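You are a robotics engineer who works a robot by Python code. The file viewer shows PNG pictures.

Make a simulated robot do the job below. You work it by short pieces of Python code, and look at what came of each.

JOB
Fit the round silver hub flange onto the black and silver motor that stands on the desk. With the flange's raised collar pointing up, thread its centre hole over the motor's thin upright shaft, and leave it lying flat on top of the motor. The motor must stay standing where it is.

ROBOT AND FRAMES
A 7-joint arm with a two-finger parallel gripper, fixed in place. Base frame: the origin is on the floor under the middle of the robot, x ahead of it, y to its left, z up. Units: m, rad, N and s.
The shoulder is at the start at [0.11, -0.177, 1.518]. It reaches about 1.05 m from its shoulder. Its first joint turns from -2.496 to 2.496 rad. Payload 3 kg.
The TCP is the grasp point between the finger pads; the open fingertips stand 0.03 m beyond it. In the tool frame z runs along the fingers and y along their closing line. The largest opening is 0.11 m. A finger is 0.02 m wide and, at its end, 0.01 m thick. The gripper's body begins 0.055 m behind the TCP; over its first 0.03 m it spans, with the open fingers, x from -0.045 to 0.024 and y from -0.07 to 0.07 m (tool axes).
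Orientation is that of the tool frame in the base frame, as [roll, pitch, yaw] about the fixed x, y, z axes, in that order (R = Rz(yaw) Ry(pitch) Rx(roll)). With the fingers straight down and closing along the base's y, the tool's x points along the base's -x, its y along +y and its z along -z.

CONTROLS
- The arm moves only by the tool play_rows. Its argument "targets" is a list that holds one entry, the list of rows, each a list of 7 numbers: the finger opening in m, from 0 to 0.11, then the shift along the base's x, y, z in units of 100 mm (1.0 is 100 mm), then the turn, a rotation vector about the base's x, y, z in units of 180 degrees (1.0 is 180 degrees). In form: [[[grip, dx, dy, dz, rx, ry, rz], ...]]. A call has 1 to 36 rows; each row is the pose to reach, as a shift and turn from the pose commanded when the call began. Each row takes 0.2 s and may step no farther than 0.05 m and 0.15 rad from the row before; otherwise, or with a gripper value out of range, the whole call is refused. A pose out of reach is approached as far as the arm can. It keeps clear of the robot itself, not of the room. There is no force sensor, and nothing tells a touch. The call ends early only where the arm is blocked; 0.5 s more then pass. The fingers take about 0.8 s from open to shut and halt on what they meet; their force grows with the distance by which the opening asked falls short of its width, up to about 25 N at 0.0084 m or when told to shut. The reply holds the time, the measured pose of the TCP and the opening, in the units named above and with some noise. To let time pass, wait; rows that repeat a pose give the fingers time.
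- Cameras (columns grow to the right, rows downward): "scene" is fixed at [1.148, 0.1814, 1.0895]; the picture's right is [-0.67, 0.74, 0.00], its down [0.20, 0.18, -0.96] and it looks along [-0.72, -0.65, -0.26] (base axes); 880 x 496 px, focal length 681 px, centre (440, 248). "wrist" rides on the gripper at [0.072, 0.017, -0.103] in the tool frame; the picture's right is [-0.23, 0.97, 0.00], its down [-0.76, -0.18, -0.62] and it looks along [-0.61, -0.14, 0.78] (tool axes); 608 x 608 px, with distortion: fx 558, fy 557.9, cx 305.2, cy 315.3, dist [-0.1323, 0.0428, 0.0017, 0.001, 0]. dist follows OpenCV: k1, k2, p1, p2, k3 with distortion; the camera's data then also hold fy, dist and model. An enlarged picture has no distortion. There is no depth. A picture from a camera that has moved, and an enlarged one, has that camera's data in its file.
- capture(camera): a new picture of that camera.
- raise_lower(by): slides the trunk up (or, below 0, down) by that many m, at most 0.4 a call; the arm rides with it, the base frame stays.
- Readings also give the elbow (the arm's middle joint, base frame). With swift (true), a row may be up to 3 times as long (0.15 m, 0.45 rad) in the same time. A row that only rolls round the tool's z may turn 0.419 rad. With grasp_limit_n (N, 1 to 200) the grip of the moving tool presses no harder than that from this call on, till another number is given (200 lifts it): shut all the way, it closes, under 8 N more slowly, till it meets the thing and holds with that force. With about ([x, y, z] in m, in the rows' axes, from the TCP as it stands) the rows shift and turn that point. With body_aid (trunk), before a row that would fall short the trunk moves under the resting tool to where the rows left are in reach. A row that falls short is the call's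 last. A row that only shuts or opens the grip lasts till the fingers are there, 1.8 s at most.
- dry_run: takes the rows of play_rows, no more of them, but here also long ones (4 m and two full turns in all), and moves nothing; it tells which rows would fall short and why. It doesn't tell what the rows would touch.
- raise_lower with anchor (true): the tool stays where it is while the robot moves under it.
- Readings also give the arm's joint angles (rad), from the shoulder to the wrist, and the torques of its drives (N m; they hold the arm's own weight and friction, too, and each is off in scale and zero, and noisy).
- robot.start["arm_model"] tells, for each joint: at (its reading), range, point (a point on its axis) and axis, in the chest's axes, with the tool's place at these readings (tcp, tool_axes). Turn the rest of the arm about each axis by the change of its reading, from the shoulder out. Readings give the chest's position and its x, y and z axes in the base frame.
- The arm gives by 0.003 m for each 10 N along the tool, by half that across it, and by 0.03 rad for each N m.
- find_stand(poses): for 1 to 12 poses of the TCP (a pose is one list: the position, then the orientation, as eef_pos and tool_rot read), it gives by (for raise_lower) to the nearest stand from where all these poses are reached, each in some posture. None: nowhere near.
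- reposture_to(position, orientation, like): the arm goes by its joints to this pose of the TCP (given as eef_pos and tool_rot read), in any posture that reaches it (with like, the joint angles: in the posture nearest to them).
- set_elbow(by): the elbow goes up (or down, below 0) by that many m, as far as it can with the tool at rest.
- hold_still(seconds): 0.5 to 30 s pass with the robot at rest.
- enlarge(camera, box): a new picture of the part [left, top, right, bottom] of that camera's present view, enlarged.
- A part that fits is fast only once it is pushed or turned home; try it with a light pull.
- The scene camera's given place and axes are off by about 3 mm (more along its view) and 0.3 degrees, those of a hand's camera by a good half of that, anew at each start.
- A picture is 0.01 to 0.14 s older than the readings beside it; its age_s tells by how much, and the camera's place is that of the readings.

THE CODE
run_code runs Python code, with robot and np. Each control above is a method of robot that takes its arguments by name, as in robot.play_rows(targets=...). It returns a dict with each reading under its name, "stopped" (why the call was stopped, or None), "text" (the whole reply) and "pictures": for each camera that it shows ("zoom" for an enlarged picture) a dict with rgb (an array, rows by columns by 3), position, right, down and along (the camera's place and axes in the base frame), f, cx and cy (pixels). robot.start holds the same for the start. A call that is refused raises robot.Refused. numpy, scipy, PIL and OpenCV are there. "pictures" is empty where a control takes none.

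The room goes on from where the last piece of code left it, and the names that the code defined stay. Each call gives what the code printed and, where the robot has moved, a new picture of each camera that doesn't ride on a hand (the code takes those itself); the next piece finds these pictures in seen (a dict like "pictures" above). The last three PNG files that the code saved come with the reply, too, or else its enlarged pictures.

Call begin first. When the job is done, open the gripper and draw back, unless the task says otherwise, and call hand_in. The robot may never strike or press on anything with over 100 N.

Request:
begin()

```text
The code runs in /workdir/runs/start0.
time_s: 0.0
eef_pos: [0.4795, -0.5927, 0.9502]
tool_rot: [3.14, -0.001, 3.141]
finger_gap: 0.1099
joint angles: [0.351, 0.206, 0.461, 0.314, 0.784, -0.66, -0.623]
joint torques: [-0.06, 20.69, 6.61, 3.35, 0.04, -0.26, -0.11]
elbow: [0.3025, -0.464, 1.1662]
trunk travel left (down, up): [-0.825, 0.065]
chest position: [0.0011, -0.0042, 1.4334]
chest axes: [[1.0, 0.0, -0.0013], [0.0, 1.0, 0.0027], [0.0013, -0.0027, 1.0]]
at 0 s; pictures: scene
```

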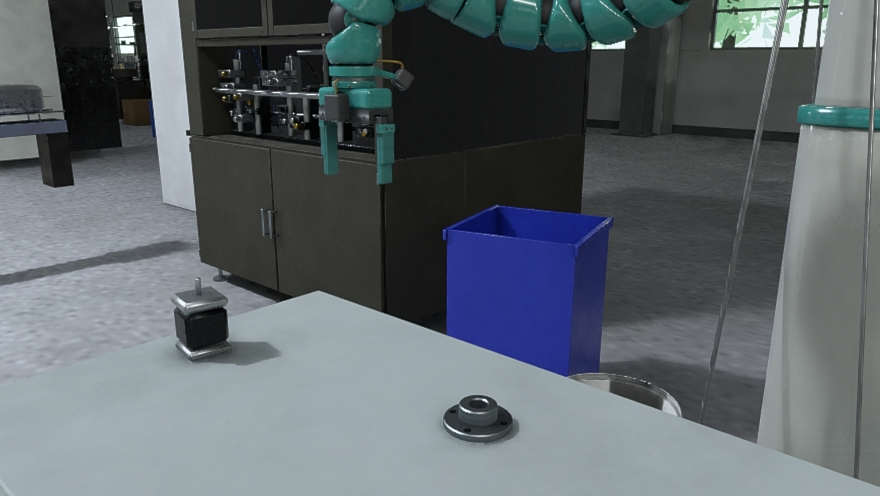

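```python
import numpy as np, cv2
from PIL import Image
print({k:v for k,v in robot.start.items() if k not in('pictures','text')})
s=robot.start['pictures']['scene']
print({k:v for k,v in s.items() if k!='rgb'})
z1=robot.enlarge(camera='scene',box=[150,260,260,370])['pictures']['zoom']
Image.fromarray(z1['rgb']).save('z1.png')
z2=robot.enlarge(camera='scene',box=[425,370,535,460])['pictures']['zoom']
Image.fromarray(z2['rgb']).save('z2.png')
w=robot.capture(camera='wrist')['pictures']['wrist']
Image.fromarray(w['rgb']).save('w.png')
for p in (z1,z2,w): print({k:(v if k!='rgb' else v.shape) for k,v in p.items()})
```

```text
{'stopped': None, 'time_s': 0.0, 'eef_pos': [0.4795, -0.5927, 0.9502], 'tool_rot': [3.14, -0.001, 3.141], 'finger_gap': 0.1099, 'joint angles': [0.351, 0.206, 0.461, 0.314, 0.784, -0.66, -0.623], 'joint torques': [-0.06, 20.69, 6.61, 3.35, 0.04, -0.26, -0.11], 'elbow': [0.3025, -0.464, 1.1662], 'trunk travel left (down, up)': [-0.825, 0.065], 'chest position': [0.0011, -0.0042, 1.4334], 'chest axes': [[1.0, 0.0, -0.0013], [0.0, 1.0, 0.0027], [0.0013, -0.0027, 1.0]], 'arm_model': {'at': [0.35011, 0.2056, 0.46007, 0.31398, 0.78383, -0.65939, -0.62238], 'range': [[-2.46091, 2.46091], [-0.41888, 0.64577], [-0.62832, 0.62832], [-0.29671, 0.64577], [-2.86234, 2.86234], [-0.68068, 0.68068], [-3.00197, 3.00197]], 'point': [[0.1081, -0.1731, 0.0857], [0.1453, -0.1872, -0.1227], [0.2026, -0.2391, -0.2233], [0.3, -0.4596, -0.2661], [0.3486, -0.4943, -0.2401], [0.4764, -0.5862, -0.2839], [0.4765, -0.5865, -0.3439]], 'axis': [[0.0013, -0.0027, -1.0], [-1.0293, -2.8179, 0.0062], [-1.5312, 0.5567, -1.16], [-2.5634, -1.6378, 2.5975], [0.7456, -0.5335, 0.3994], [-1.7489, -2.4374, 0.0088], [0.001, -0.0043, -1.0]], 'slides': [False, False, False, False, False, False, False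], 'tcp': [0.4766, -0.587, -0.4789], 'tool_axes': [[-1.0, 0.0, -0.001], [0.0, 1.0, -0.0043], [0.001, -0.0043, -1.0]]}}
{'position': array([1.148 , 0.1814, 1.0895]), 'right': array([-0.6696,  0.7427,  0.    ]), 'down': array([ 0.1964,  0.1771, -0.9644]), 'along': array([-0.7163, -0.6457, -0.2645]), 'f': 681.4, 'cx': 440.0, 'cy': 248.0, 'age_s': 0.067}
{'position': array([1.148 , 0.1814, 1.0895]), 'right': array([-0.6696,  0.7427,  0.    ]), 'down': array([ 0.1964,  0.1771, -0.9644]), 'along': array([-0.7163, -0.6457, -0.2645]), 'f': 3072.4, 'cx': 1499.6, 'cy': -54.1, 'age_s': 0.067, 'rgb': (496, 880, 3)}
{'position': array([1.148 , 0.1814, 1.0895]), 'right': array([-0.6696,  0.7427,  0.    ]), 'down': array([ 0.1964,  0.1771, -0.9644]), 'along': array([-0.7163, -0.6457, -0.2645]), 'f': 3755.1, 'cx': 219.6, 'cy': -672.4, 'age_s': 0.067, 'rgb': (496, 880, 3)}
{'position': array([ 0.4059, -0.5763,  1.0523]), 'right': array([2.263e-01, 9.740e-01, 6.000e-04]), 'down': array([ 0.7623, -0.1776,  0.6224]), 'along': array([ 0.6064, -0.1404, -0.7828]), 'f': 558.0, 'cx': 305.2, 'cy': 315.3, 'fy': 557.9, 'dist': array([-0.1323,  0.0428,  0.0017,  0.001 ,  0.    ]), 'model': 'radial', 'age_s': 0.024, 'rgb': (608, 608, 3)}
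at 0 s; pictures: z1.png, z2.png, w.png
```

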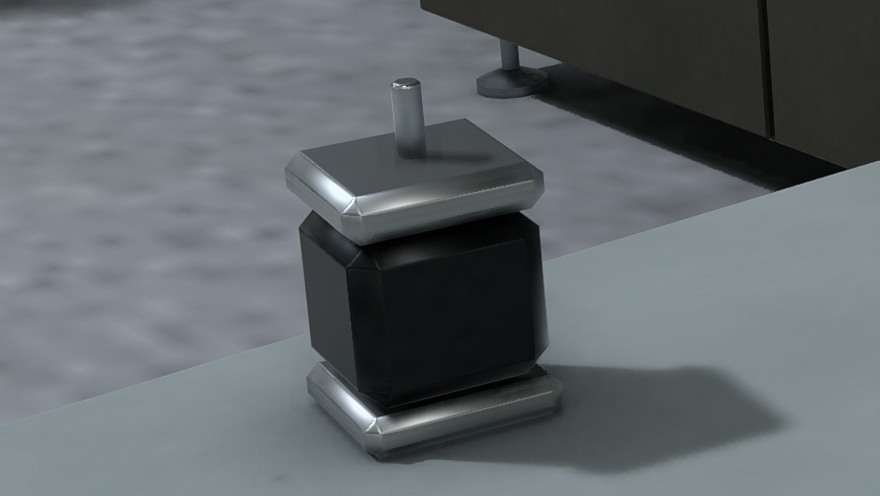

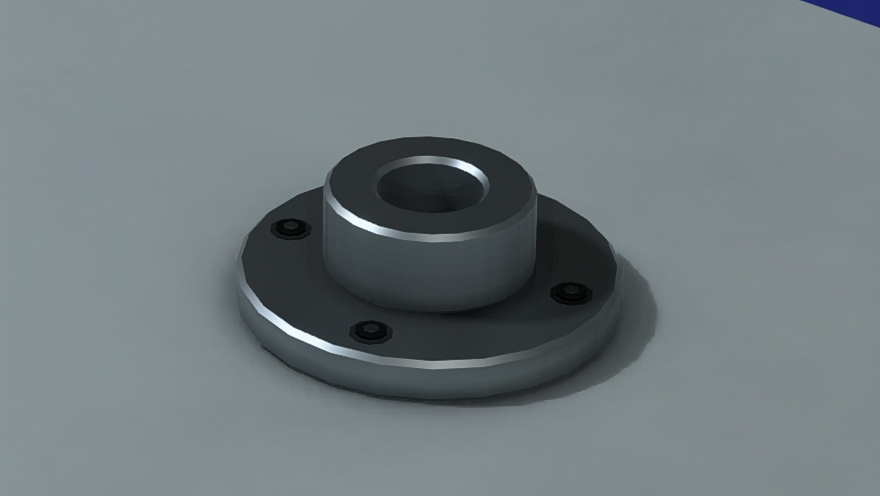

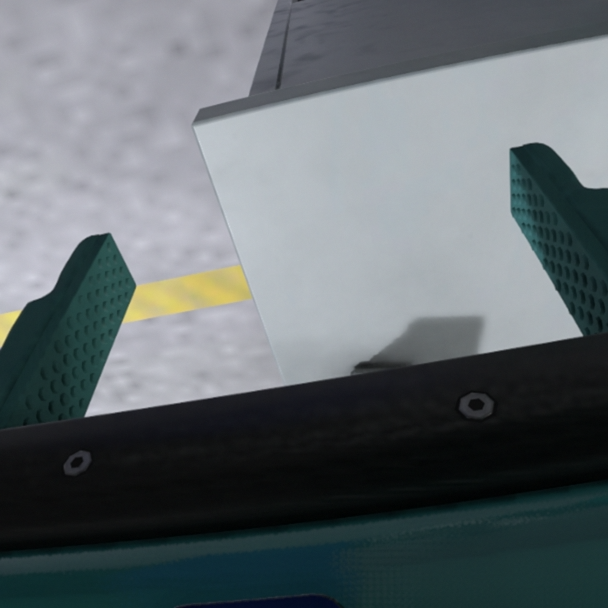

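```python
from scipy.spatial.transform import Rotation as Rot
def ray(p,u,v):
    if 'dist' in p and p.get('dist') is not None:
        K=np.array([[p['f'],0,p['cx']],[0,p['fy'],p['cy']],[0,0,1]])
        x,y=cv2.undistortPointsIter(np.array([[[u,v]]],float),K,np.array(p['dist']),None,None,(3,50,1e-9))[0,0]
    else:
        x=(u-p['cx'])/p['f']; y=(v-p['cy'])/p.get('fy',p['f'])
    d=p['right']*x+p['down']*y+p['along']
    return np.array(p['position']),d/np.linalg.norm(d)
def proj(p,X):
    X=np.atleast_2d(X)-p['position']
    M=np.array([p['right'],p['down'],p['along']])
    c=X@np.linalg.inv(M)
    x=c[:,0]/c[:,2]; y=c[:,1]/c[:,2]
    if 'dist' in p and p.get('dist') is not None:
        k1,k2,p1,p2,k3=p['dist']; r2=x*x+y*y
        f=1+k1*r2+k2*r2**2+k3*r2**3
        x,y=x*f+2*p1*x*y+p2*(r2+2*x*x), y*f+p1*(r2+2*y*y)+2*p2*x*y
    return np.c_[p['cx']+p['f']*x,p['cy']+p.get('fy',p['f'])*y]
def tri(rays):
    A=np.zeros((3,3));b=np.zeros(3)
    for o,d in rays:
        M=np.eye(3)-np.outer(d,d);A+=M;b+=M@o
    X=np.linalg.solve(A,b)
    return X,[np.linalg.norm(np.cross(X-o,d)) for o,d in rays]
def onz(p,u,v,z):
    o,d=ray(p,u,v);return o+d*(z-o[2])/d[2]
C,e=tri([ray(s,319,291),ray(w,194,125)]);print(C,e)
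zt=C[2]
print('motor',onz(z1,435,408,zt),'flange',onz(z2,430,305,zt))
print(onz(s,880,486,zt),onz(s,0,381,zt), onz(w,607,37,zt), onz(w,284,382,zt))
```

```text
[ 0.50098226 -0.66586866  0.72964696] [np.float64(0.0002563613532448669), np.float64(0.0002563613532449095)]
motor [ 0.74843856 -0.58866527  0.72964696] flange [ 0.65748939 -0.20809855  0.72964696]
[0.50166605 0.11901006 0.72964696] [ 0.95279978 -0.68554198  0.72964696] [ 0.50110117 -0.42641659  0.72964696] [ 0.71978936 -0.66683744  0.72964696]
at 0 s; pictures: none, as the robot has not moved
```

```python
state={'pos':np.array(robot.start['eef_pos']),'R':Rot.from_euler('xyz',robot.start['tool_rot']),'grip':0.11}
R0=Rot.from_euler('xyz',[np.pi,0,np.pi])
last=None
def show(r):
    print({k:r[k] for k in ('time_s','eef_pos','tool_rot','finger_gap','joint angles','joint torques','stopped','trunk travel left (down, up)') if k in r})
def rows_to(pos=None,R=None,grip=None,step=0.03,astep=0.1,hold=1):
    pos=state['pos'] if pos is None else np.array(pos,float)
    R=state['R'] if R is None else R
    g=state['grip'] if grip is None else grip
    d=pos-state['pos']; rv=(R*state['R'].inv()).as_rotvec()
    n=max(1,int(np.ceil(max(np.linalg.norm(d)/step,np.linalg.norm(rv)/astep))))
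    rows=[[g,*(d*i/n*10),*(rv*i/n/np.pi)] for i in range(1,n+1)]
    rows+= [rows[-1]]*hold
    return [[float(x) for x in r] for r in rows],pos,R,g
def move(pos=None,R=None,grip=None,step=0.03,astep=0.1,hold=1,**kw):
    global last
    rows,pos,R,g=rows_to(pos,R,grip,step,astep,hold)
    r=robot.play_rows(targets=[rows],**kw)
    state.update(pos=pos,R=R,grip=g); last=r
    show(r)
    if r['stopped']: print(r['text'])
    return r
def dry(pos=None,R=None):
    rows,*_=rows_to(pos,R,None,0.04,0.12,0)
    print(robot.dry_run(targets=[rows])['text'])
def cap(name,cam='wrist'):
    p=robot.capture(camera=cam)['pictures'][cam]
    Image.fromarray(p['rgb']).save(name+'.png');return p
def zoom(name,cam,box):
    p=robot.enlarge(camera=cam,box=[int(round(b)) for b in box])['pictures']['zoom']
    Image.fromarray(p['rgb']).save(name+'.png');return p
for P in ([0.70,-0.589,0.92],[0.748,-0.589,0.83],[0.657,-0.208,0.92],[0.657,-0.208,0.77]):
    dry(P,R0)
print(robot.find_stand(poses=[[*P,np.pi,0,np.pi] for P in ([0.748,-0.589,0.92],[0.748,-0.589,0.83],[0.657,-0.208,0.92],[0.657,-0.208,0.77])])['text'])
```

```text
would fall short: row 5, 6 (row 5: the arm can't take that pose from this posture; short by 0.032 m and 0.0 rad; no clear posture reaches the last pose from here; it does with the tool turned by [-0.192, -0.192, 0.0] rad about the base axes; with body_aid the robot looks for a place from which the rows are in reach)
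would fall short: row 5, 6, 7, 8 (row 5: the arm can't take that pose from this posture; short by 0.038 m and 0.0 rad; no clear posture reaches the last pose from here; with body_aid the robot looks for a place from which the rows are in reach)
every row is in reach
every row is in reach
by: None
at 0 s; pictures: scene
```

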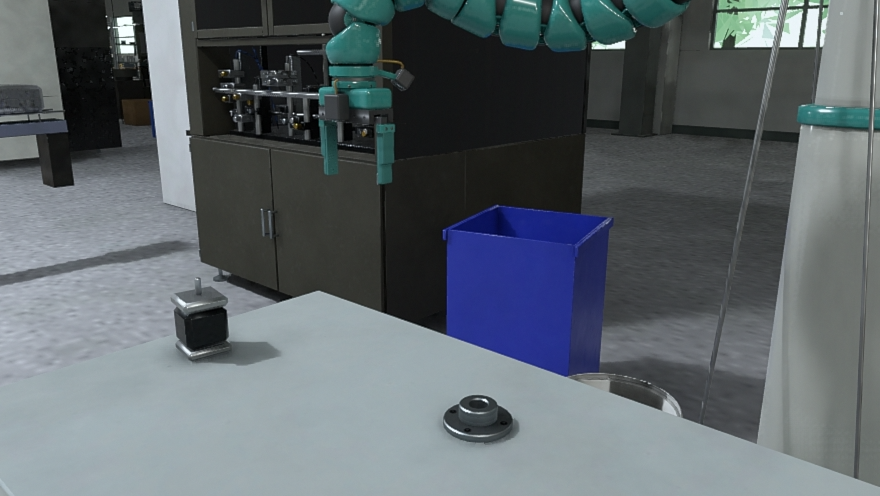

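```python
def toolR(az,tilt,roll=0):
    # fingers point down, leaning outward (toward azimuth az) by tilt; camera on the side toward the robot when roll=0
    return Rot.from_euler('z',az)*Rot.from_euler('y',-tilt)*R0*Rot.from_euler('z',roll)
def pose(P,R): return [float(x) for x in (*P,*R.as_euler('xyz'))]
azm=np.arctan2(-0.589+0.177,0.748-0.11); print(np.degrees(azm))
for tilt in (0,10,15,20,25,30,35,40,45,60):
    R=toolR(azm,np.radians(tilt))
    out=[]
    for z in (0.83,0.88):
        out.append(robot.find_stand(poses=[pose([0.748,-0.589,z],R)])['text'])
    out.append(robot.find_stand(poses=[pose([0.657,-0.208,0.765],toolR(0,np.radians(tilt)))])['text'])
    print(tilt,np.round(R.as_matrix()[:,2],2),out)
```

```text
-32.85308134855851
0 [ 0.  0. -1.] ['by: None', 'by: None', 'by: -0.2']
10 [ 0.15 -0.09 -0.98] ['by: None', 'by: None', 'by: -0.1']
15 [ 0.22 -0.14 -0.97] ['by: -0.3', 'by: -0.3', 'by: -0.1']
20 [ 0.29 -0.19 -0.94] ['by: -0.5', 'by: -0.4', 'by: -0.1']
25 [ 0.36 -0.23 -0.91] ['by: -0.4', 'by: -0.4', 'by: -0.1']
30 [ 0.42 -0.27 -0.87] ['by: -0.4', 'by: -0.3', 'by: -0.1']
35 [ 0.48 -0.31 -0.82] ['by: -0.3', 'by: -0.3', 'by: -0.1']
40 [ 0.54 -0.35 -0.77] ['by: -0.3', 'by: -0.3', 'by: -0.1']
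45 [ 0.59 -0.38 -0.71] ['by: -0.3', 'by: -0.2', 'by: -0.1']
60 [ 0.73 -0.47 -0.5 ] ['by: -0.3', 'by: -0.2', 'by: -0.1']
at 0 s; pictures: scene
```

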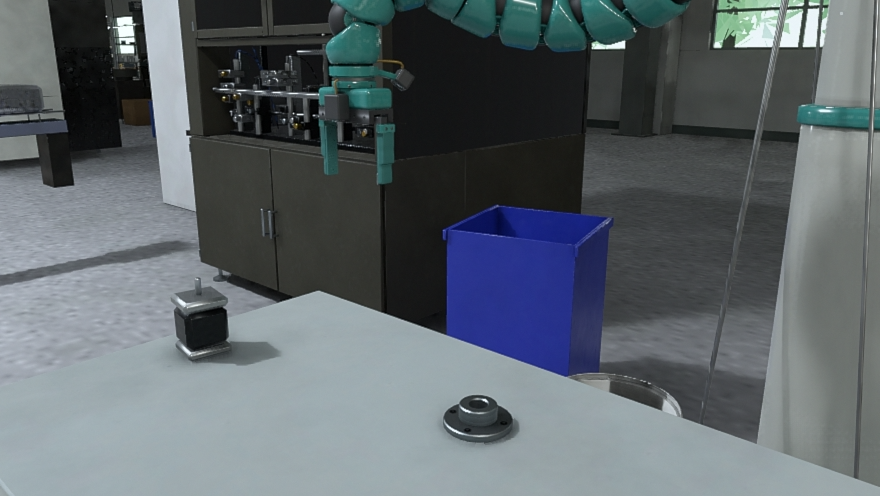

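```python
am=robot.start['arm_model']
at=np.array(am['at']);rng=np.array(am['range']);pts=np.array(am['point']);axs=np.array(am['axis'])
tcp0=np.array(am['tcp']);T0=np.array(am['tool_axes']).T
chest0=np.array(robot.start['chest position']);CA=np.array(robot.start['chest axes']).T
def fk(q,dz=0,allp=False):
    R=np.eye(3);t=np.zeros(3);P=[]
    for i in range(7):
        P.append(R@pts[i]+t)
        Ri=Rot.from_rotvec(axs[i]*(q[i]-at[i])).as_matrix()
        t=t+R@(pts[i]-Ri@pts[i]);R=R@Ri
    c=chest0+[0,0,dz]
    if allp: return np.array(P)@CA.T+c
    return CA@(R@tcp0+t)+c, CA@R@T0
print(fk(at))
from scipy.optimize import least_squares
mid=rng.mean(1);hw=(rng[:,1]-rng[:,0])/2
def ik(P,R,dz,q0=None):
    q0=at if q0 is None else q0
    def res(q):
        p,M=fk(q,dz)
        return np.r_[(p-P)*100,Rot.from_matrix(M@R.as_matrix().T).as_rotvec()*20,0.05*((q-mid)/hw)**3]
    r=least_squares(res,np.clip(q0,rng[:,0]+1e-3,rng[:,1]-1e-3),bounds=(rng[:,0],rng[:,1]),max_nfev=60)
    return r.x,np.linalg.norm(r.fun[:6])
np.set_printoptions(precision=4,suppress=True,linewidth=160)
for tilt in (20,30,40):
  for dz in (-0.15,-0.25,-0.35):
    for nm,az,P in (('motor',azm,[0.748,-0.589,0.83]),('flange',0,[0.657,-0.208,0.745])):
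        R=toolR(az,np.radians(tilt))
        tcp=np.array(P)-R.as_matrix()[:,2]*0.022
        q,e=ik(tcp,R,dz)
        print(tilt,dz,nm,np.round(q,2),round(e,3),'elbow z',fk(q,dz,True)[3,2].round(2))
```

```text
(array([ 0.47707743, -0.58990697,  0.95229552]), array([[-1.00000130e+00, -5.59000000e-06, -3.00000000e-04],
       [ 2.70000000e-06,  1.00001161e+00, -1.60000000e-03],
       [ 3.00000000e-04, -1.60000000e-03, -1.00001291e+00]]))
20 -0.15 motor [ 0.41  0.34  0.09  0.2   0.08 -0.44  0.04] 6.237 elbow z 1.08
20 -0.15 flange [-0.3   0.11  0.45  0.46  0.81 -0.58  0.47] 0.0 elbow z 0.95
20 -0.25 motor [ 0.41  0.4   0.09  0.2   0.06 -0.5   0.02] 5.086 elbow z 1.04
20 -0.25 flange [-0.24  0.17  0.51  0.5   1.04 -0.66  0.58] 0.0 elbow z 0.91
20 -0.35 motor [ 0.4   0.45  0.09  0.2   0.04 -0.55  0.01] 5.21 elbow z 1.0
20 -0.35 flange [-0.28  0.23  0.63  0.48  1.32 -0.68  0.61] 0.381 elbow z 0.89
30 -0.15 motor [ 0.41  0.33  0.09  0.2   0.08 -0.39  0.04] 4.054 elbow z 1.07
30 -0.15 flange [-0.25  0.08  0.43  0.51  0.7  -0.55  0.56] 0.0 elbow z 0.93
30 -0.25 motor [ 0.41  0.39  0.09  0.2   0.06 -0.46  0.03] 2.664 elbow z 1.03
30 -0.25 flange [-0.18  0.14  0.5   0.55  0.97 -0.62  0.68] 0.0 elbow z 0.89
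30 -0.35 motor [ 0.4   0.45  0.09  0.2   0.04 -0.51  0.01] 2.652 elbow z 0.99
30 -0.35 flange [-0.15  0.23  0.55  0.56  1.22 -0.68  0.75] 0.0 elbow z 0.86
40 -0.15 motor [ 0.41  0.32  0.09  0.2   0.07 -0.34  0.05] 2.133 elbow z 1.06
40 -0.15 flange [-0.23  0.04  0.4   0.54  0.51 -0.51  0.61] 0.0 elbow z 0.9
40 -0.25 motor [ 0.41  0.38  0.09  0.2   0.06 -0.41  0.03] 0.405 elbow z 1.02
40 -0.25 flange [-0.14  0.11  0.48  0.6   0.81 -0.59  0.75] 0.0 elbow z 0.86
40 -0.35 motor [ 0.41  0.44  0.09  0.2   0.04 -0.47  0.02] 0.195 elbow z 0.98
40 -0.35 flange [-0.09  0.21  0.53  0.61  1.13 -0.65  0.85] 0.0 elbow z 0.84
at 0 s; pictures: none, as the robot has not moved
```

```python
Rm=toolR(azm,np.radians(35))
P=[0.62,-0.505,0.95]
dry(P,Rm)
r=move(P,Rm)
print(fk(np.array(r['joint angles']),r['chest position'][2]-chest0[2])[0],r['elbow'])
```

```text
every row is in reach
{'time_s': 3.1, 'eef_pos': [0.6166, -0.5021, 0.9513], 'tool_rot': [-3.139, 0.606, 2.568], 'finger_gap': 0.1099, 'joint angles': [0.208, 0.098, 0.431, 0.419, 0.63, -0.459, 0.426], 'joint torques': [0.08, 19.0, 5.8, 3.72, -0.69, 0.45, -0.12], 'stopped': None, 'trunk travel left (down, up)': [-0.825, 0.065]}
[ 0.5906 -0.5272  0.9025] [0.2928, -0.3908, 1.1086]
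at 3 s; pictures: scene
```

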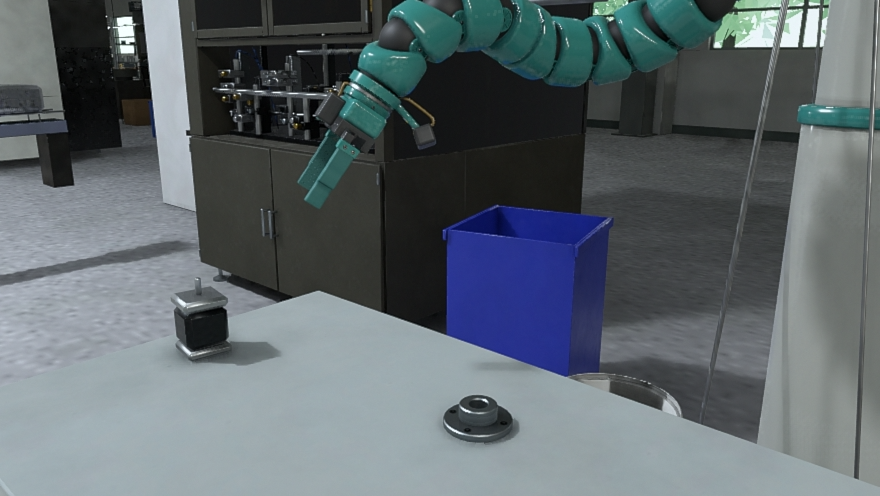

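```python
r=robot.hold_still(seconds=0.5);show(r)
r=robot.raise_lower(by=-0.25,anchor=True);show(r);print(r['text'])
for P in ([0.735,-0.58,0.90],[0.735,-0.58,0.835],[0.76,-0.597,0.835]):
    dry(P,Rm)
dry([0.645,-0.208,0.765],toolR(0,np.radians(35)))
w1=cap('w1')
```

```text
{'time_s': 3.6, 'eef_pos': [0.6169, -0.5025, 0.951], 'tool_rot': [-3.14, 0.606, 2.568], 'finger_gap': 0.1099, 'joint angles': [0.208, 0.099, 0.431, 0.417, 0.63, -0.459, 0.424], 'joint torques': [-0.14, 18.22, 6.01, 3.07, -0.65, 0.61, -0.06], 'stopped': None, 'trunk travel left (down, up)': [-0.825, 0.065]}
{'time_s': 8.0, 'eef_pos': [0.6186, -0.5026, 0.9519], 'tool_rot': [-3.14, 0.606, 2.568], 'finger_gap': 0.1099, 'joint angles': [0.428, 0.257, 0.435, 0.518, 0.913, -0.689, 0.499], 'joint torques': [0.08, 27.83, 4.14, 0.7, -0.31, -0.36, -0.05], 'stopped': None, 'trunk travel left (down, up)': [-0.575, 0.315]}
time_s: 8.0
eef_pos: [0.6186, -0.5026, 0.9519]
tool_rot: [-3.14, 0.606, 2.568]
finger_gap: 0.1099
joint angles: [0.428, 0.257, 0.435, 0.518, 0.913, -0.689, 0.499]
joint torques: [0.08, 27.83, 4.14, 0.7, -0.31, -0.36, -0.05]
elbow: [0.3378, -0.4405, 1.0095]
trunk travel left (down, up): [-0.575, 0.315]
chest position: [0.0024, -0.0024, 1.1848]
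chest axes: [[1.0, -0.0001, -0.0015], [0.0001, 1.0, 0.0025], [0.0015, -0.0025, 1.0]]
every row is in reach
every row is in reach
every row is in reach
every row is in reach
at 8 s; pictures: scene, w1.png
```

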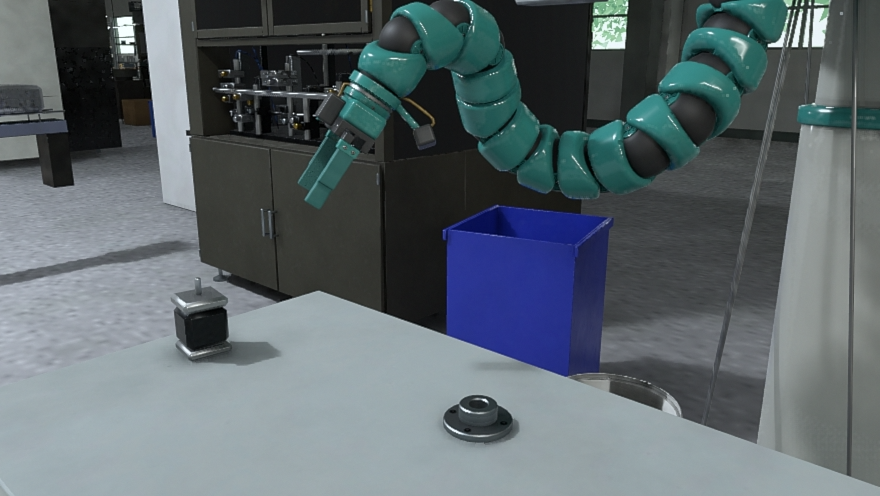

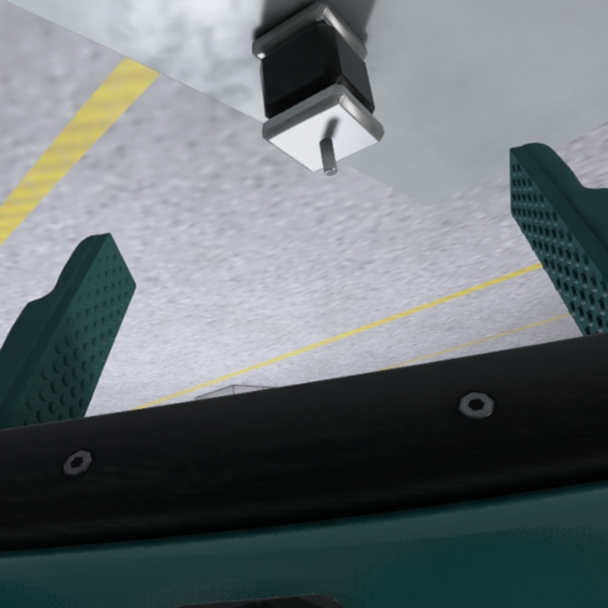

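```python
m1=zoom('m1','wrist',[255,70,395,210])
ms=zoom('ms','scene',[130,260,276,342])
for p in (m1,ms): print({k:(v if k!='rgb' else v.shape) for k,v in p.items()})
```

```text
{'position': array([ 0.5291, -0.4244,  0.9949]), 'right': array([0.6865, 0.7158, 0.1277]), 'down': array([ 0.1305, -0.294 ,  0.9469]), 'along': array([ 0.7153, -0.6334, -0.2953]), 'f': 2305.0, 'cx': 219.8, 'cy': 1045.4, 'age_s': 0.035, 'rgb': (608, 608, 3)}
{'position': array([1.148 , 0.1814, 1.0895]), 'right': array([-0.6696,  0.7427,  0.    ]), 'down': array([ 0.1964,  0.1771, -0.9644]), 'along': array([-0.7163, -0.6457, -0.2645]), 'f': 4106.9, 'cx': 1868.5, 'cy': -71.5, 'age_s': 0.078, 'rgb': (496, 880, 3)}
at 8 s; pictures: m1.png, ms.png
```

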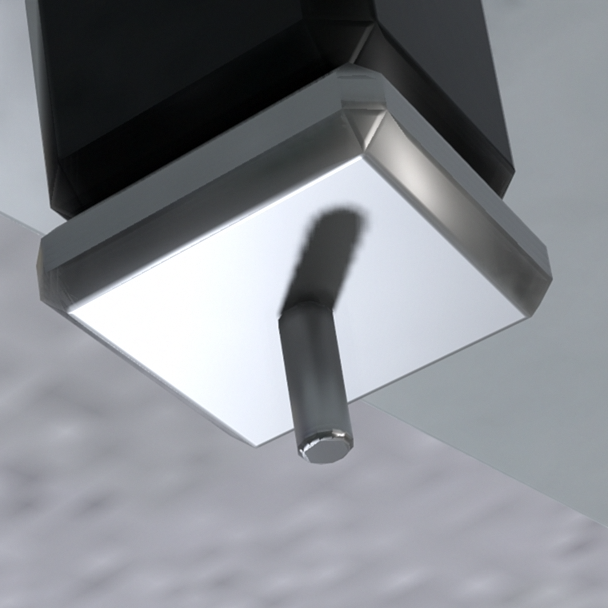

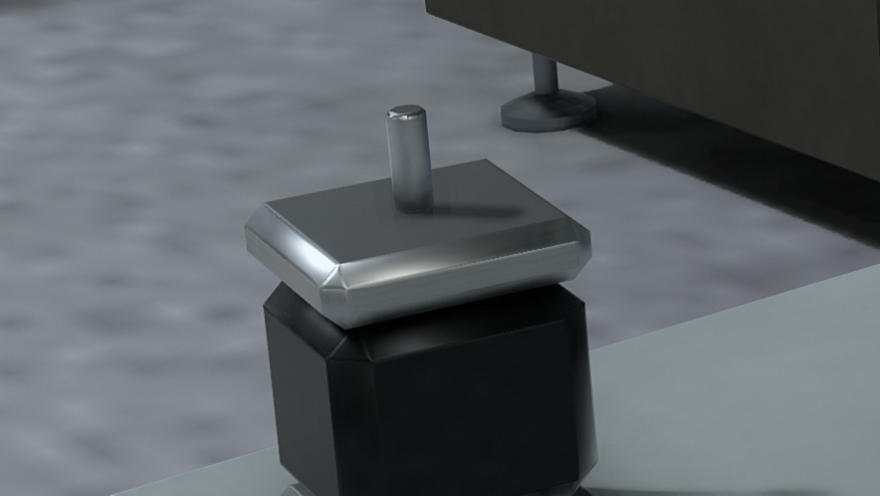

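```python
pairs={'+x-y':((265,202),(256,446)),'+x+y':((340,263),(528,317)),'-x+y':((570,218),(363,154)),'-x-y':((486,159),(68,313)),'tip':((405,109),(326,451))}
M={}
for k,(a,b) in pairs.items():
    X,e=tri([ray(ms,*a),ray(m1,*b)]);M[k]=X;print(k,X,np.round(e,4))
print(np.mean([M[k] for k in M if k!='tip'],0))
print('shaft dia',53/2305*np.dot(M['tip']-m1['position'],m1['along']))
state['pos']=np.array([0.62,-0.505,0.95])
r=move([0.70,-0.557,0.885],Rm,step=0.02,hold=3)
w2=cap('w2')
```

```text
+x-y [ 0.7685 -0.613   0.8075] [0.0007 0.0007]
+x+y [ 0.7763 -0.5677  0.8074] [0.001 0.001]
-x+y [ 0.7303 -0.5592  0.8073] [0.0015 0.0015]
-x-y [ 0.7226 -0.605   0.8076] [0.001 0.001]
tip [ 0.7495 -0.5863  0.8292] [0.0008 0.0008]
[ 0.7494 -0.5862  0.8075]
shaft dia 0.007106872411509968
{'time_s': 9.9, 'eef_pos': [0.697, -0.5549, 0.8868], 'tool_rot': [-3.14, 0.606, 2.568], 'finger_gap': 0.1099, 'joint angles': [0.04, 0.283, 0.531, 0.33, 0.716, -0.559, 0.185], 'joint torques': [-0.13, 21.2, 6.31, 3.37, -0.38, 0.61, 0.02], 'stopped': None, 'trunk travel left (down, up)': [-0.575, 0.315]}
at 10 s; pictures: scene, w2.png
```

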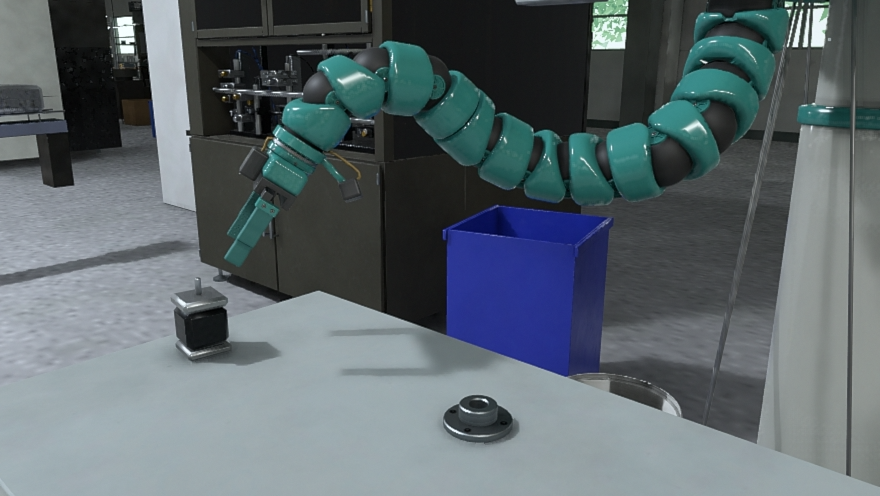

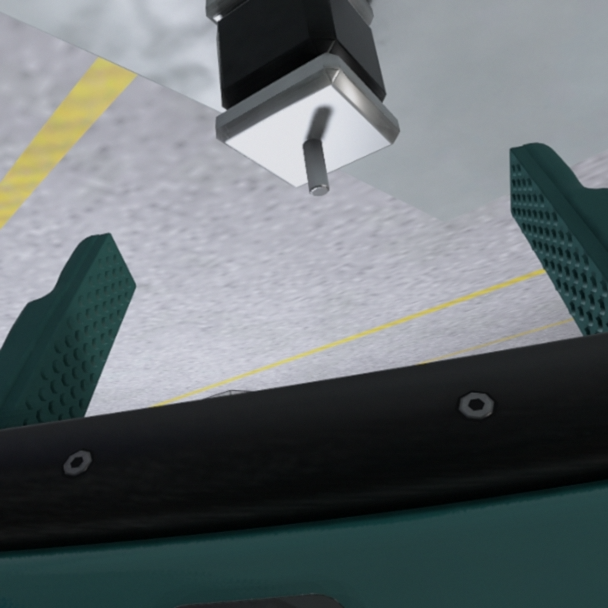

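```python
m2=zoom('m2','wrist',[205,30,415,240])
print({k:(v if k!='rgb' else v.shape) for k,v in m2.items()})
print(proj(m2,np.array(list(M.values()))))
Rf=toolR(0,np.radians(35))
dry([0.60,-0.208,0.84],Rf)
r=move([0.64,-0.40,0.89],toolR(azm/2,np.radians(35)),step=0.03,hold=0)
r=move([0.60,-0.208,0.84],Rf,step=0.03,hold=3)
w3=cap('w3')
```

```text
{'position': array([ 0.6068, -0.4771,  0.9293]), 'right': array([0.6865, 0.7154, 0.1295]), 'down': array([ 0.1285, -0.2947,  0.9469]), 'along': array([ 0.7156, -0.6335, -0.2944]), 'f': 1527.9, 'cx': 290.7, 'cy': 814.9, 'age_s': 0.044, 'rgb': (608, 608, 3)}
[[278.0209 464.8714]
 [545.6426 338.3758]
 [379.9641 161.1116]
 [ 78.5657 335.7128]
 [342.9935 478.284 ]]
would fall short: row 10 (row 10: joint 3, 4 at its end (1 is at the shoulder); short by 0.008 m and 0.017 rad; the last pose is in reach with the trunk moved by 0.05 m; with body_aid the robot looks for a place from which the rows are in reach)
{'time_s': 11.6, 'eef_pos': [0.6378, -0.3973, 0.8908], 'tool_rot': [-3.139, 0.615, 2.851], 'finger_gap': 0.1099, 'joint angles': [0.312, 0.215, 0.527, 0.543, 1.154, -0.625, 0.525], 'joint torques': [0.62, 22.09, 2.53, 1.46, -0.84, 0.47, -0.12], 'stopped': None, 'trunk travel left (down, up)': [-0.557, 0.333]}
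{'time_s': 13.5, 'eef_pos': [0.601, -0.2251, 0.8457], 'tool_rot': [-3.14, 0.602, 3.107], 'finger_gap': 0.1099, 'joint angles': [0.211, 0.176, 0.625, 0.642, 1.391, -0.572, 0.822], 'joint torques': [0.04, 16.92, 1.18, -1.15, -1.25, 0.3, -0.08], 'stopped': None, 'trunk travel left (down, up)': [-0.547, 0.343]}
at 13 s; pictures: scene, m2.png, w3.png
```

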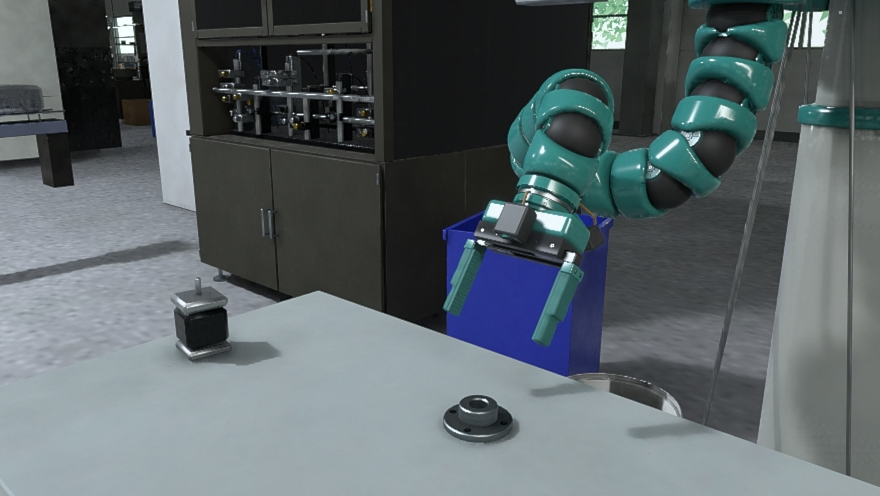

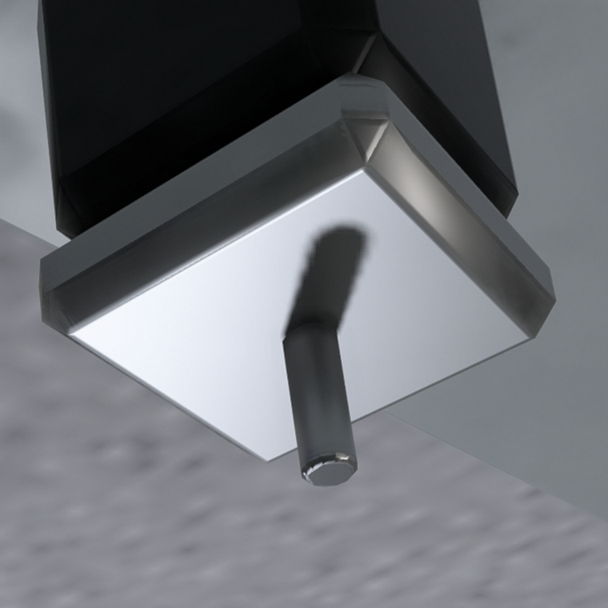

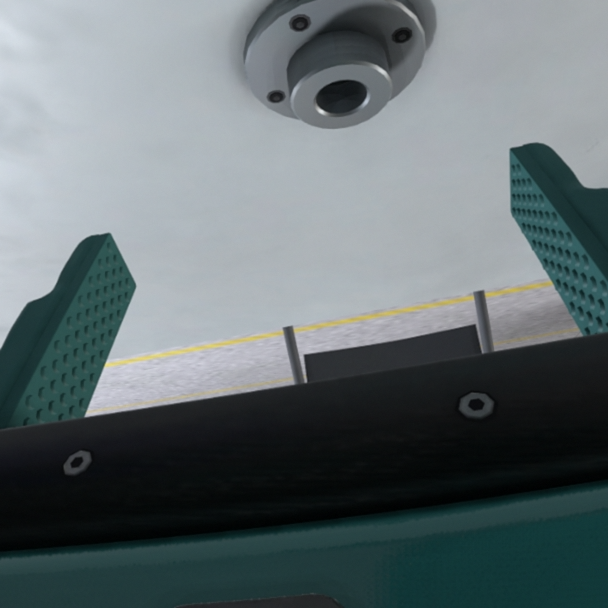

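```python
print(last['text'])
r=robot.raise_lower(by=0.15,anchor=True);show(r);print(r['elbow'])
def sync():
    rs=[robot.hold_still(seconds=0.5) for _ in range(1)]
    state['pos']=np.mean([x['eef_pos'] for x in rs],0);state['R']=Rot.from_euler('xyz',rs[-1]['tool_rot'])
    return rs[-1]
sync()
dry([0.60,-0.208,0.81],Rf);dry([0.645,-0.208,0.765],Rf)
```

```text
time_s: 13.5
eef_pos: [0.601, -0.2251, 0.8457]
tool_rot: [-3.14, 0.602, 3.107]
finger_gap: 0.1099
joint angles: [0.211, 0.176, 0.625, 0.642, 1.391, -0.572, 0.822]
joint torques: [0.04, 16.92, 1.18, -1.15, -1.25, 0.3, -0.08]
elbow: [0.3243, -0.3688, 0.9787]
out of reach, approached as far as the arm can: row 7 (row 7: joint 3, 4 at its end (1 is at the shoulder); short by 0.019 m and 0.035 rad)
joints allow a turn about the tool's z of: [2.094, -3.665]
trunk travel left (down, up): [-0.547, 0.343]
chest position: [0.0017, -0.0025, 1.1518]
chest axes: [[1.0, -0.0001, -0.0014], [0.0001, 1.0, 0.002], [0.0014, -0.002, 1.0]]
{'time_s': 16.3, 'eef_pos': [0.6015, -0.2244, 0.8445], 'tool_rot': [-3.141, 0.607, 3.111], 'finger_gap': 0.1099, 'joint angles': [-0.033, 0.023, 0.632, 0.562, 0.974, -0.452, 0.719], 'joint torques': [0.15, 14.8, 3.31, 0.56, -0.91, 0.27, -0.05], 'stopped': None, 'trunk travel left (down, up)': [-0.697, 0.193]}
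[0.2887, -0.3464, 1.0241]
every row is in reach
every row is in reach
at 17 s; pictures: scene
```

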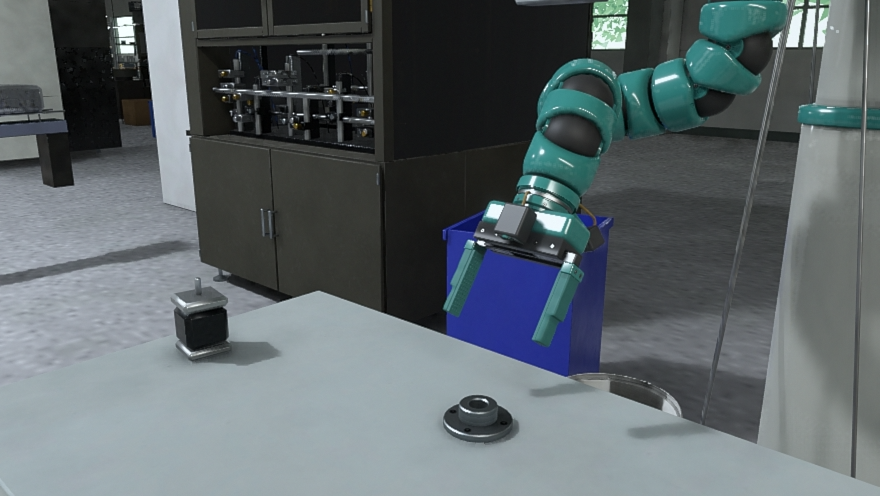

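```python
r=move([0.61,-0.208,0.805],Rf,step=0.02,hold=4)
w4=cap('w4')
c=proj(w4,[0.657,-0.208,0.742])[0];print(c)
f1=zoom('f1','wrist',[c[0]-135,c[1]-135,c[0]+135,c[1]+135])
fs=zoom('fs','scene',[405,378,551,460])
for p in (f1,fs): print({k:(v if k!='rgb' else v.shape) for k,v in p.items()})
```

```text
{'time_s': 18.3, 'eef_pos': [0.6103, -0.2073, 0.807], 'tool_rot': [-3.136, 0.61, -3.13], 'finger_gap': 0.1099, 'joint angles': [-0.134, 0.005, 0.531, 0.527, 0.782, -0.445, 0.602], 'joint torques': [0.31, 15.26, 3.52, 1.86, -0.76, 0.45, -0.09], 'stopped': None, 'trunk travel left (down, up)': [-0.697, 0.193]}
[303.3869 156.5497]
{'position': array([ 0.493 , -0.1913,  0.849 ]), 'right': array([0.1783, 0.9758, 0.1269]), 'down': array([ 0.269 , -0.1724,  0.9476]), 'along': array([ 0.9465, -0.1348, -0.2932]), 'f': 1192.7, 'cx': 309.5, 'cy': 657.7, 'age_s': 0.024, 'rgb': (608, 608, 3)}
{'position': array([1.148 , 0.1814, 1.0895]), 'right': array([-0.6696,  0.7427,  0.    ]), 'down': array([ 0.1964,  0.1771, -0.9644]), 'along': array([-0.7163, -0.6457, -0.2645]), 'f': 4106.9, 'cx': 211.0, 'cy': -782.7, 'age_s': 0.067, 'rgb': (496, 880, 3)}
at 18 s; pictures: scene, w4.png, f1.png, fs.png
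```

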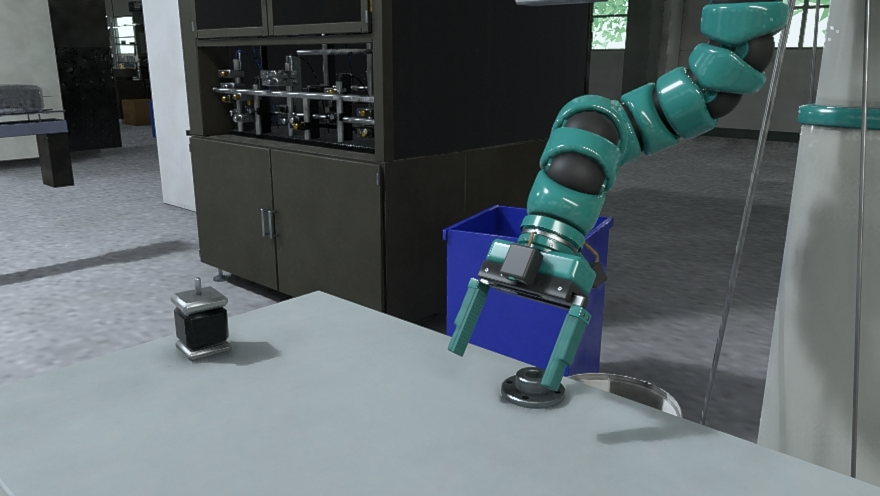

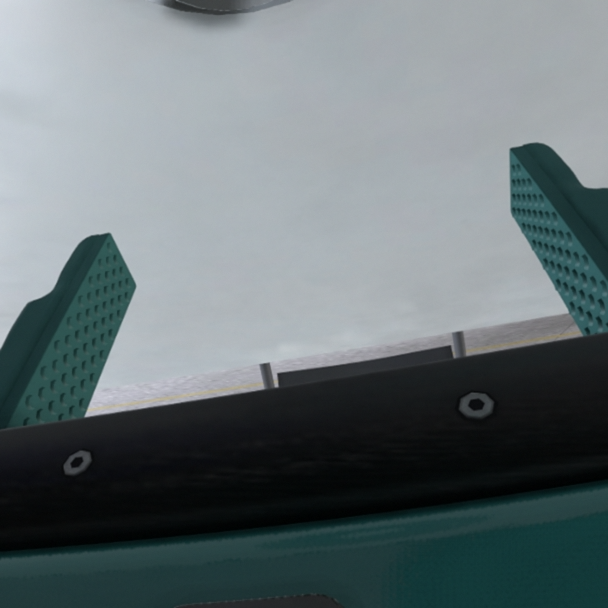

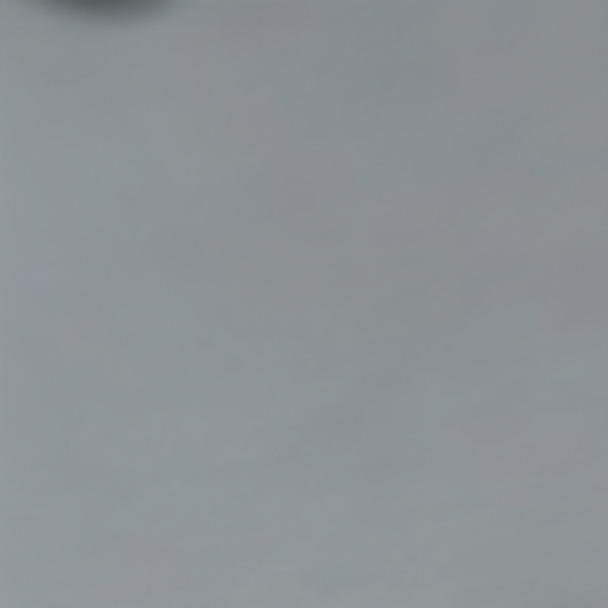

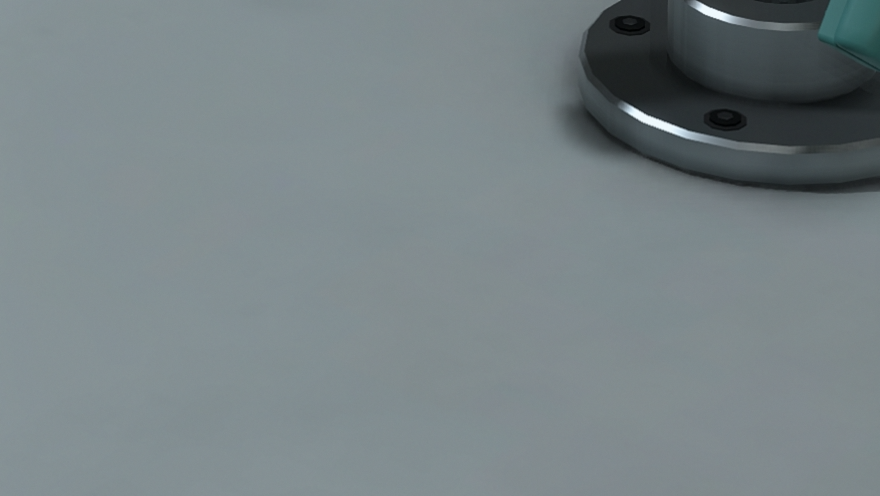

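```python
print(last['text'])
a=zoom('a','scene',[460,345,606,427])
r=robot.hold_still(seconds=2);show(r)
b=zoom('b','scene',[460,345,606,427])
ms2=zoom('ms2','scene',[130,260,276,342])
print(np.abs(a['rgb'].astype(int)-b['rgb']).mean(),np.abs(ms['rgb'].astype(int)-ms2['rgb']).mean())
print(onz(s,533,392,0.735), onz(s,478,421,0.735))
```

```text
time_s: 18.3
eef_pos: [0.6103, -0.2073, 0.807]
tool_rot: [-3.136, 0.61, -3.13]
finger_gap: 0.1099
joint angles: [-0.134, 0.005, 0.531, 0.527, 0.782, -0.445, 0.602]
joint torques: [0.31, 15.26, 3.52, 1.86, -0.76, 0.45, -0.09]
elbow: [0.2902, -0.3206, 0.9786]
joints allow a turn about the tool's z of: [3.84, -3.665]
trunk travel left (down, up): [-0.697, 0.193]
chest position: [0.0012, -0.0017, 1.303]
chest axes: [[1.0, 0.0, -0.0011], [0.0, 1.0, 0.0017], [0.0011, -0.0017, 1.0]]
{'time_s': 20.3, 'eef_pos': [0.6102, -0.2074, 0.807], 'tool_rot': [-3.136, 0.61, -3.13], 'finger_gap': 0.1099, 'joint angles': [-0.134, 0.005, 0.531, 0.527, 0.782, -0.445, 0.602], 'joint torques': [0.02, 14.78, 4.46, 1.75, -0.88, 0.47, -0.05], 'stopped': None, 'trunk travel left (down, up)': [-0.697, 0.193]}
4.407404692082111 0.894625946969697
[ 0.568  -0.2023  0.735 ] [ 0.6582 -0.2079  0.735 ]
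at 20 s; pictures: scene, a.png, b.png, ms2.png
```

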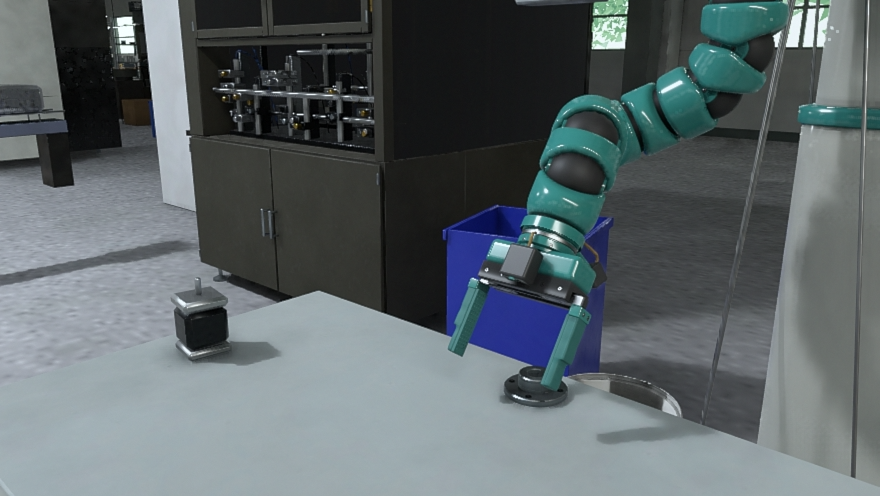

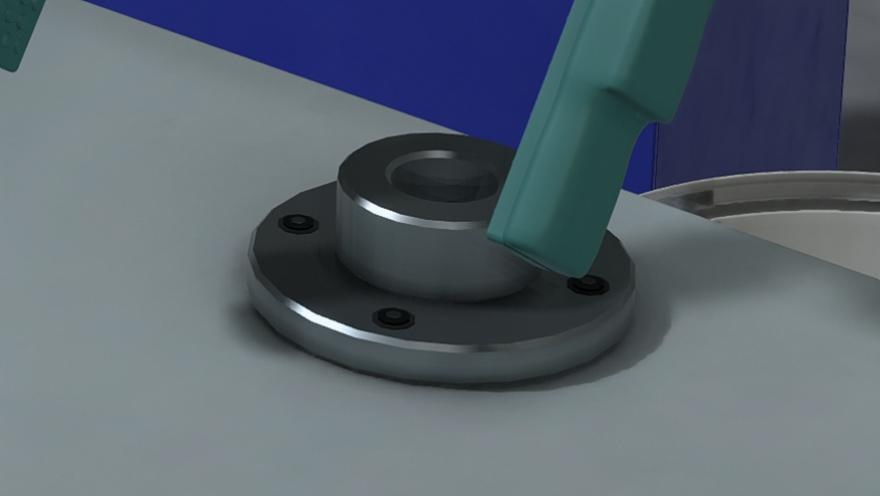

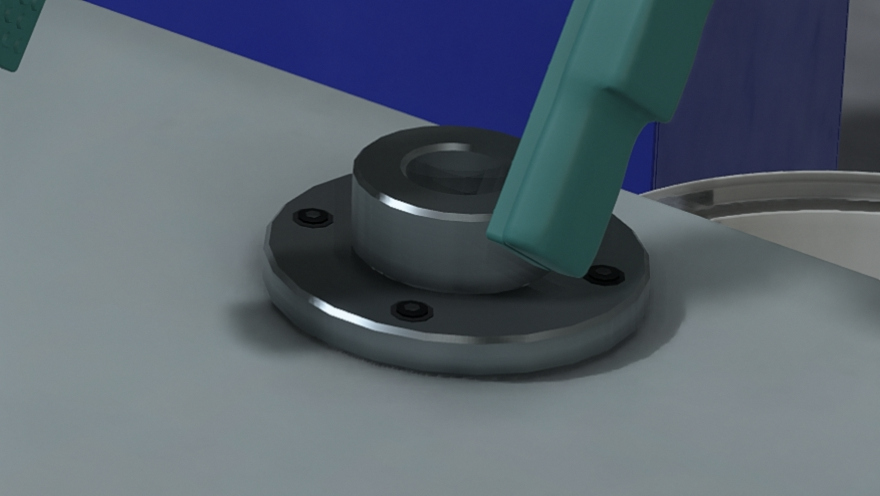

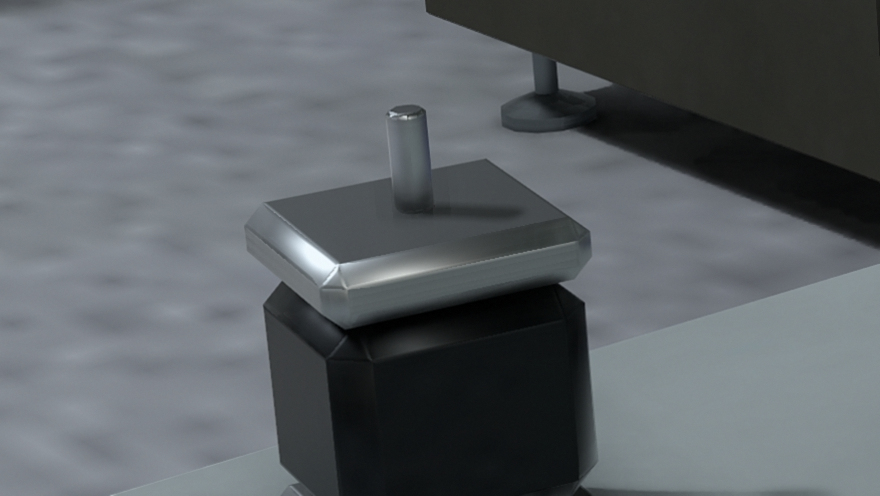

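```python
r=robot.hold_still(seconds=2)
c_=zoom('c','scene',[460,345,606,427])
print(np.abs(c_['rgb'].astype(int)-b['rgb']).mean())
print(onz(c_,454,170,0.755))
for P in ([0.515,-0.203,0.807],[0.55,-0.203,0.765]):
    dry(P,Rf)
    print(robot.find_stand(poses=[pose(P,Rf)])['text'])
```

```text
0.8244173081622679
[ 0.5617 -0.2045  0.755 ]
every row is in reach
by: 0.0
every row is in reach
by: 0.0
at 22 s; pictures: scene, c.png
```

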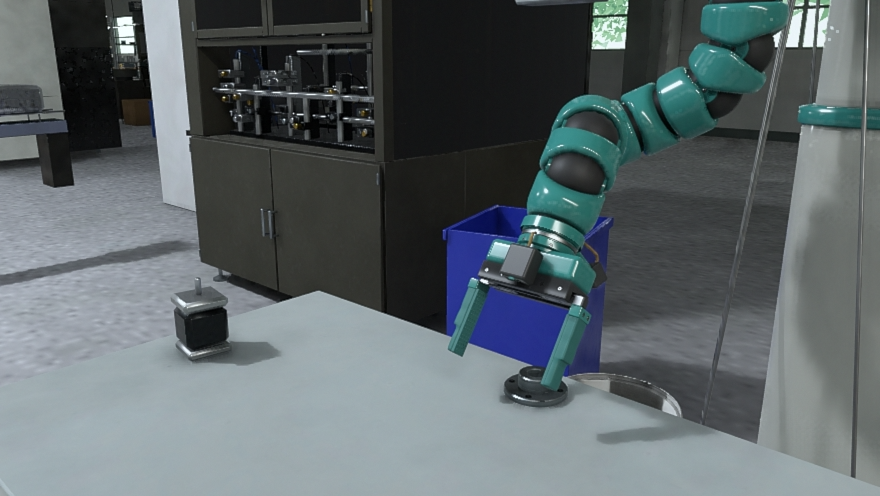

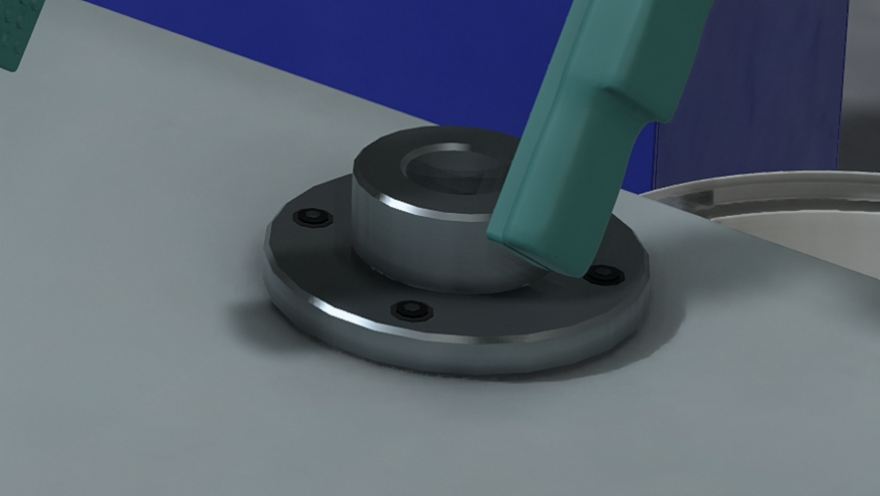

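```python
r=move([0.61,-0.208,0.82],Rf,step=0.02,hold=0)
r=move([0.51,-0.206,0.81],Rf,step=0.02,hold=4)
w4=cap('w4')
c=proj(w4,[0.562,-0.2045,0.742])[0];print(c)
f1=zoom('f1','wrist',[c[0]-135,c[1]-135,c[0]+135,c[1]+135])
fs=zoom('fs','scene',[460,345,606,427])
for p in (f1,fs): print({k:(v if k!='rgb' else v.shape) for k,v in p.items()})
```

```text
{'time_s': 23.0, 'eef_pos': [0.6093, -0.2076, 0.8211], 'tool_rot': [-3.138, 0.61, -3.132], 'finger_gap': 0.1099, 'joint angles': [-0.093, 0.014, 0.529, 0.541, 0.805, -0.461, 0.602], 'joint torques': [-0.48, 15.16, 3.5, 3.51, -0.84, 0.58, -0.05], 'stopped': None, 'trunk travel left (down, up)': [-0.697, 0.193]}
{'time_s': 24.9, 'eef_pos': [0.5156, -0.2066, 0.8132], 'tool_rot': [3.138, 0.607, -3.137], 'finger_gap': 0.1099, 'joint angles': [0.183, -0.045, 0.62, 0.641, 0.857, -0.438, 0.763], 'joint torques': [-0.11, 11.79, 1.53, 2.02, -0.99, 0.36, -0.05], 'stopped': None, 'trunk travel left (down, up)': [-0.697, 0.193]}
[304.8886 142.7541]
{'position': array([ 0.3969, -0.1895,  0.8555]), 'right': array([0.1793, 0.9748, 0.133 ]), 'down': array([ 0.2699, -0.1788,  0.9461]), 'along': array([ 0.9461, -0.1337, -0.2952]), 'f': 1185.6, 'cx': 305.0, 'cy': 687.3, 'age_s': 0.035, 'rgb': (608, 608, 3)}
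{'position': array([1.148 , 0.1814, 1.0895]), 'right': array([-0.6696,  0.7427,  0.    ]), 'down': array([ 0.1964,  0.1771, -0.9644]), 'along': array([-0.7163, -0.6457, -0.2645]), 'f': 4106.9, 'cx': -120.5, 'cy': -583.8, 'age_s': 0.078, 'rgb': (496, 880, 3)}
at 25 s; pictures: scene, w4.png, f1.png, fs.png
```

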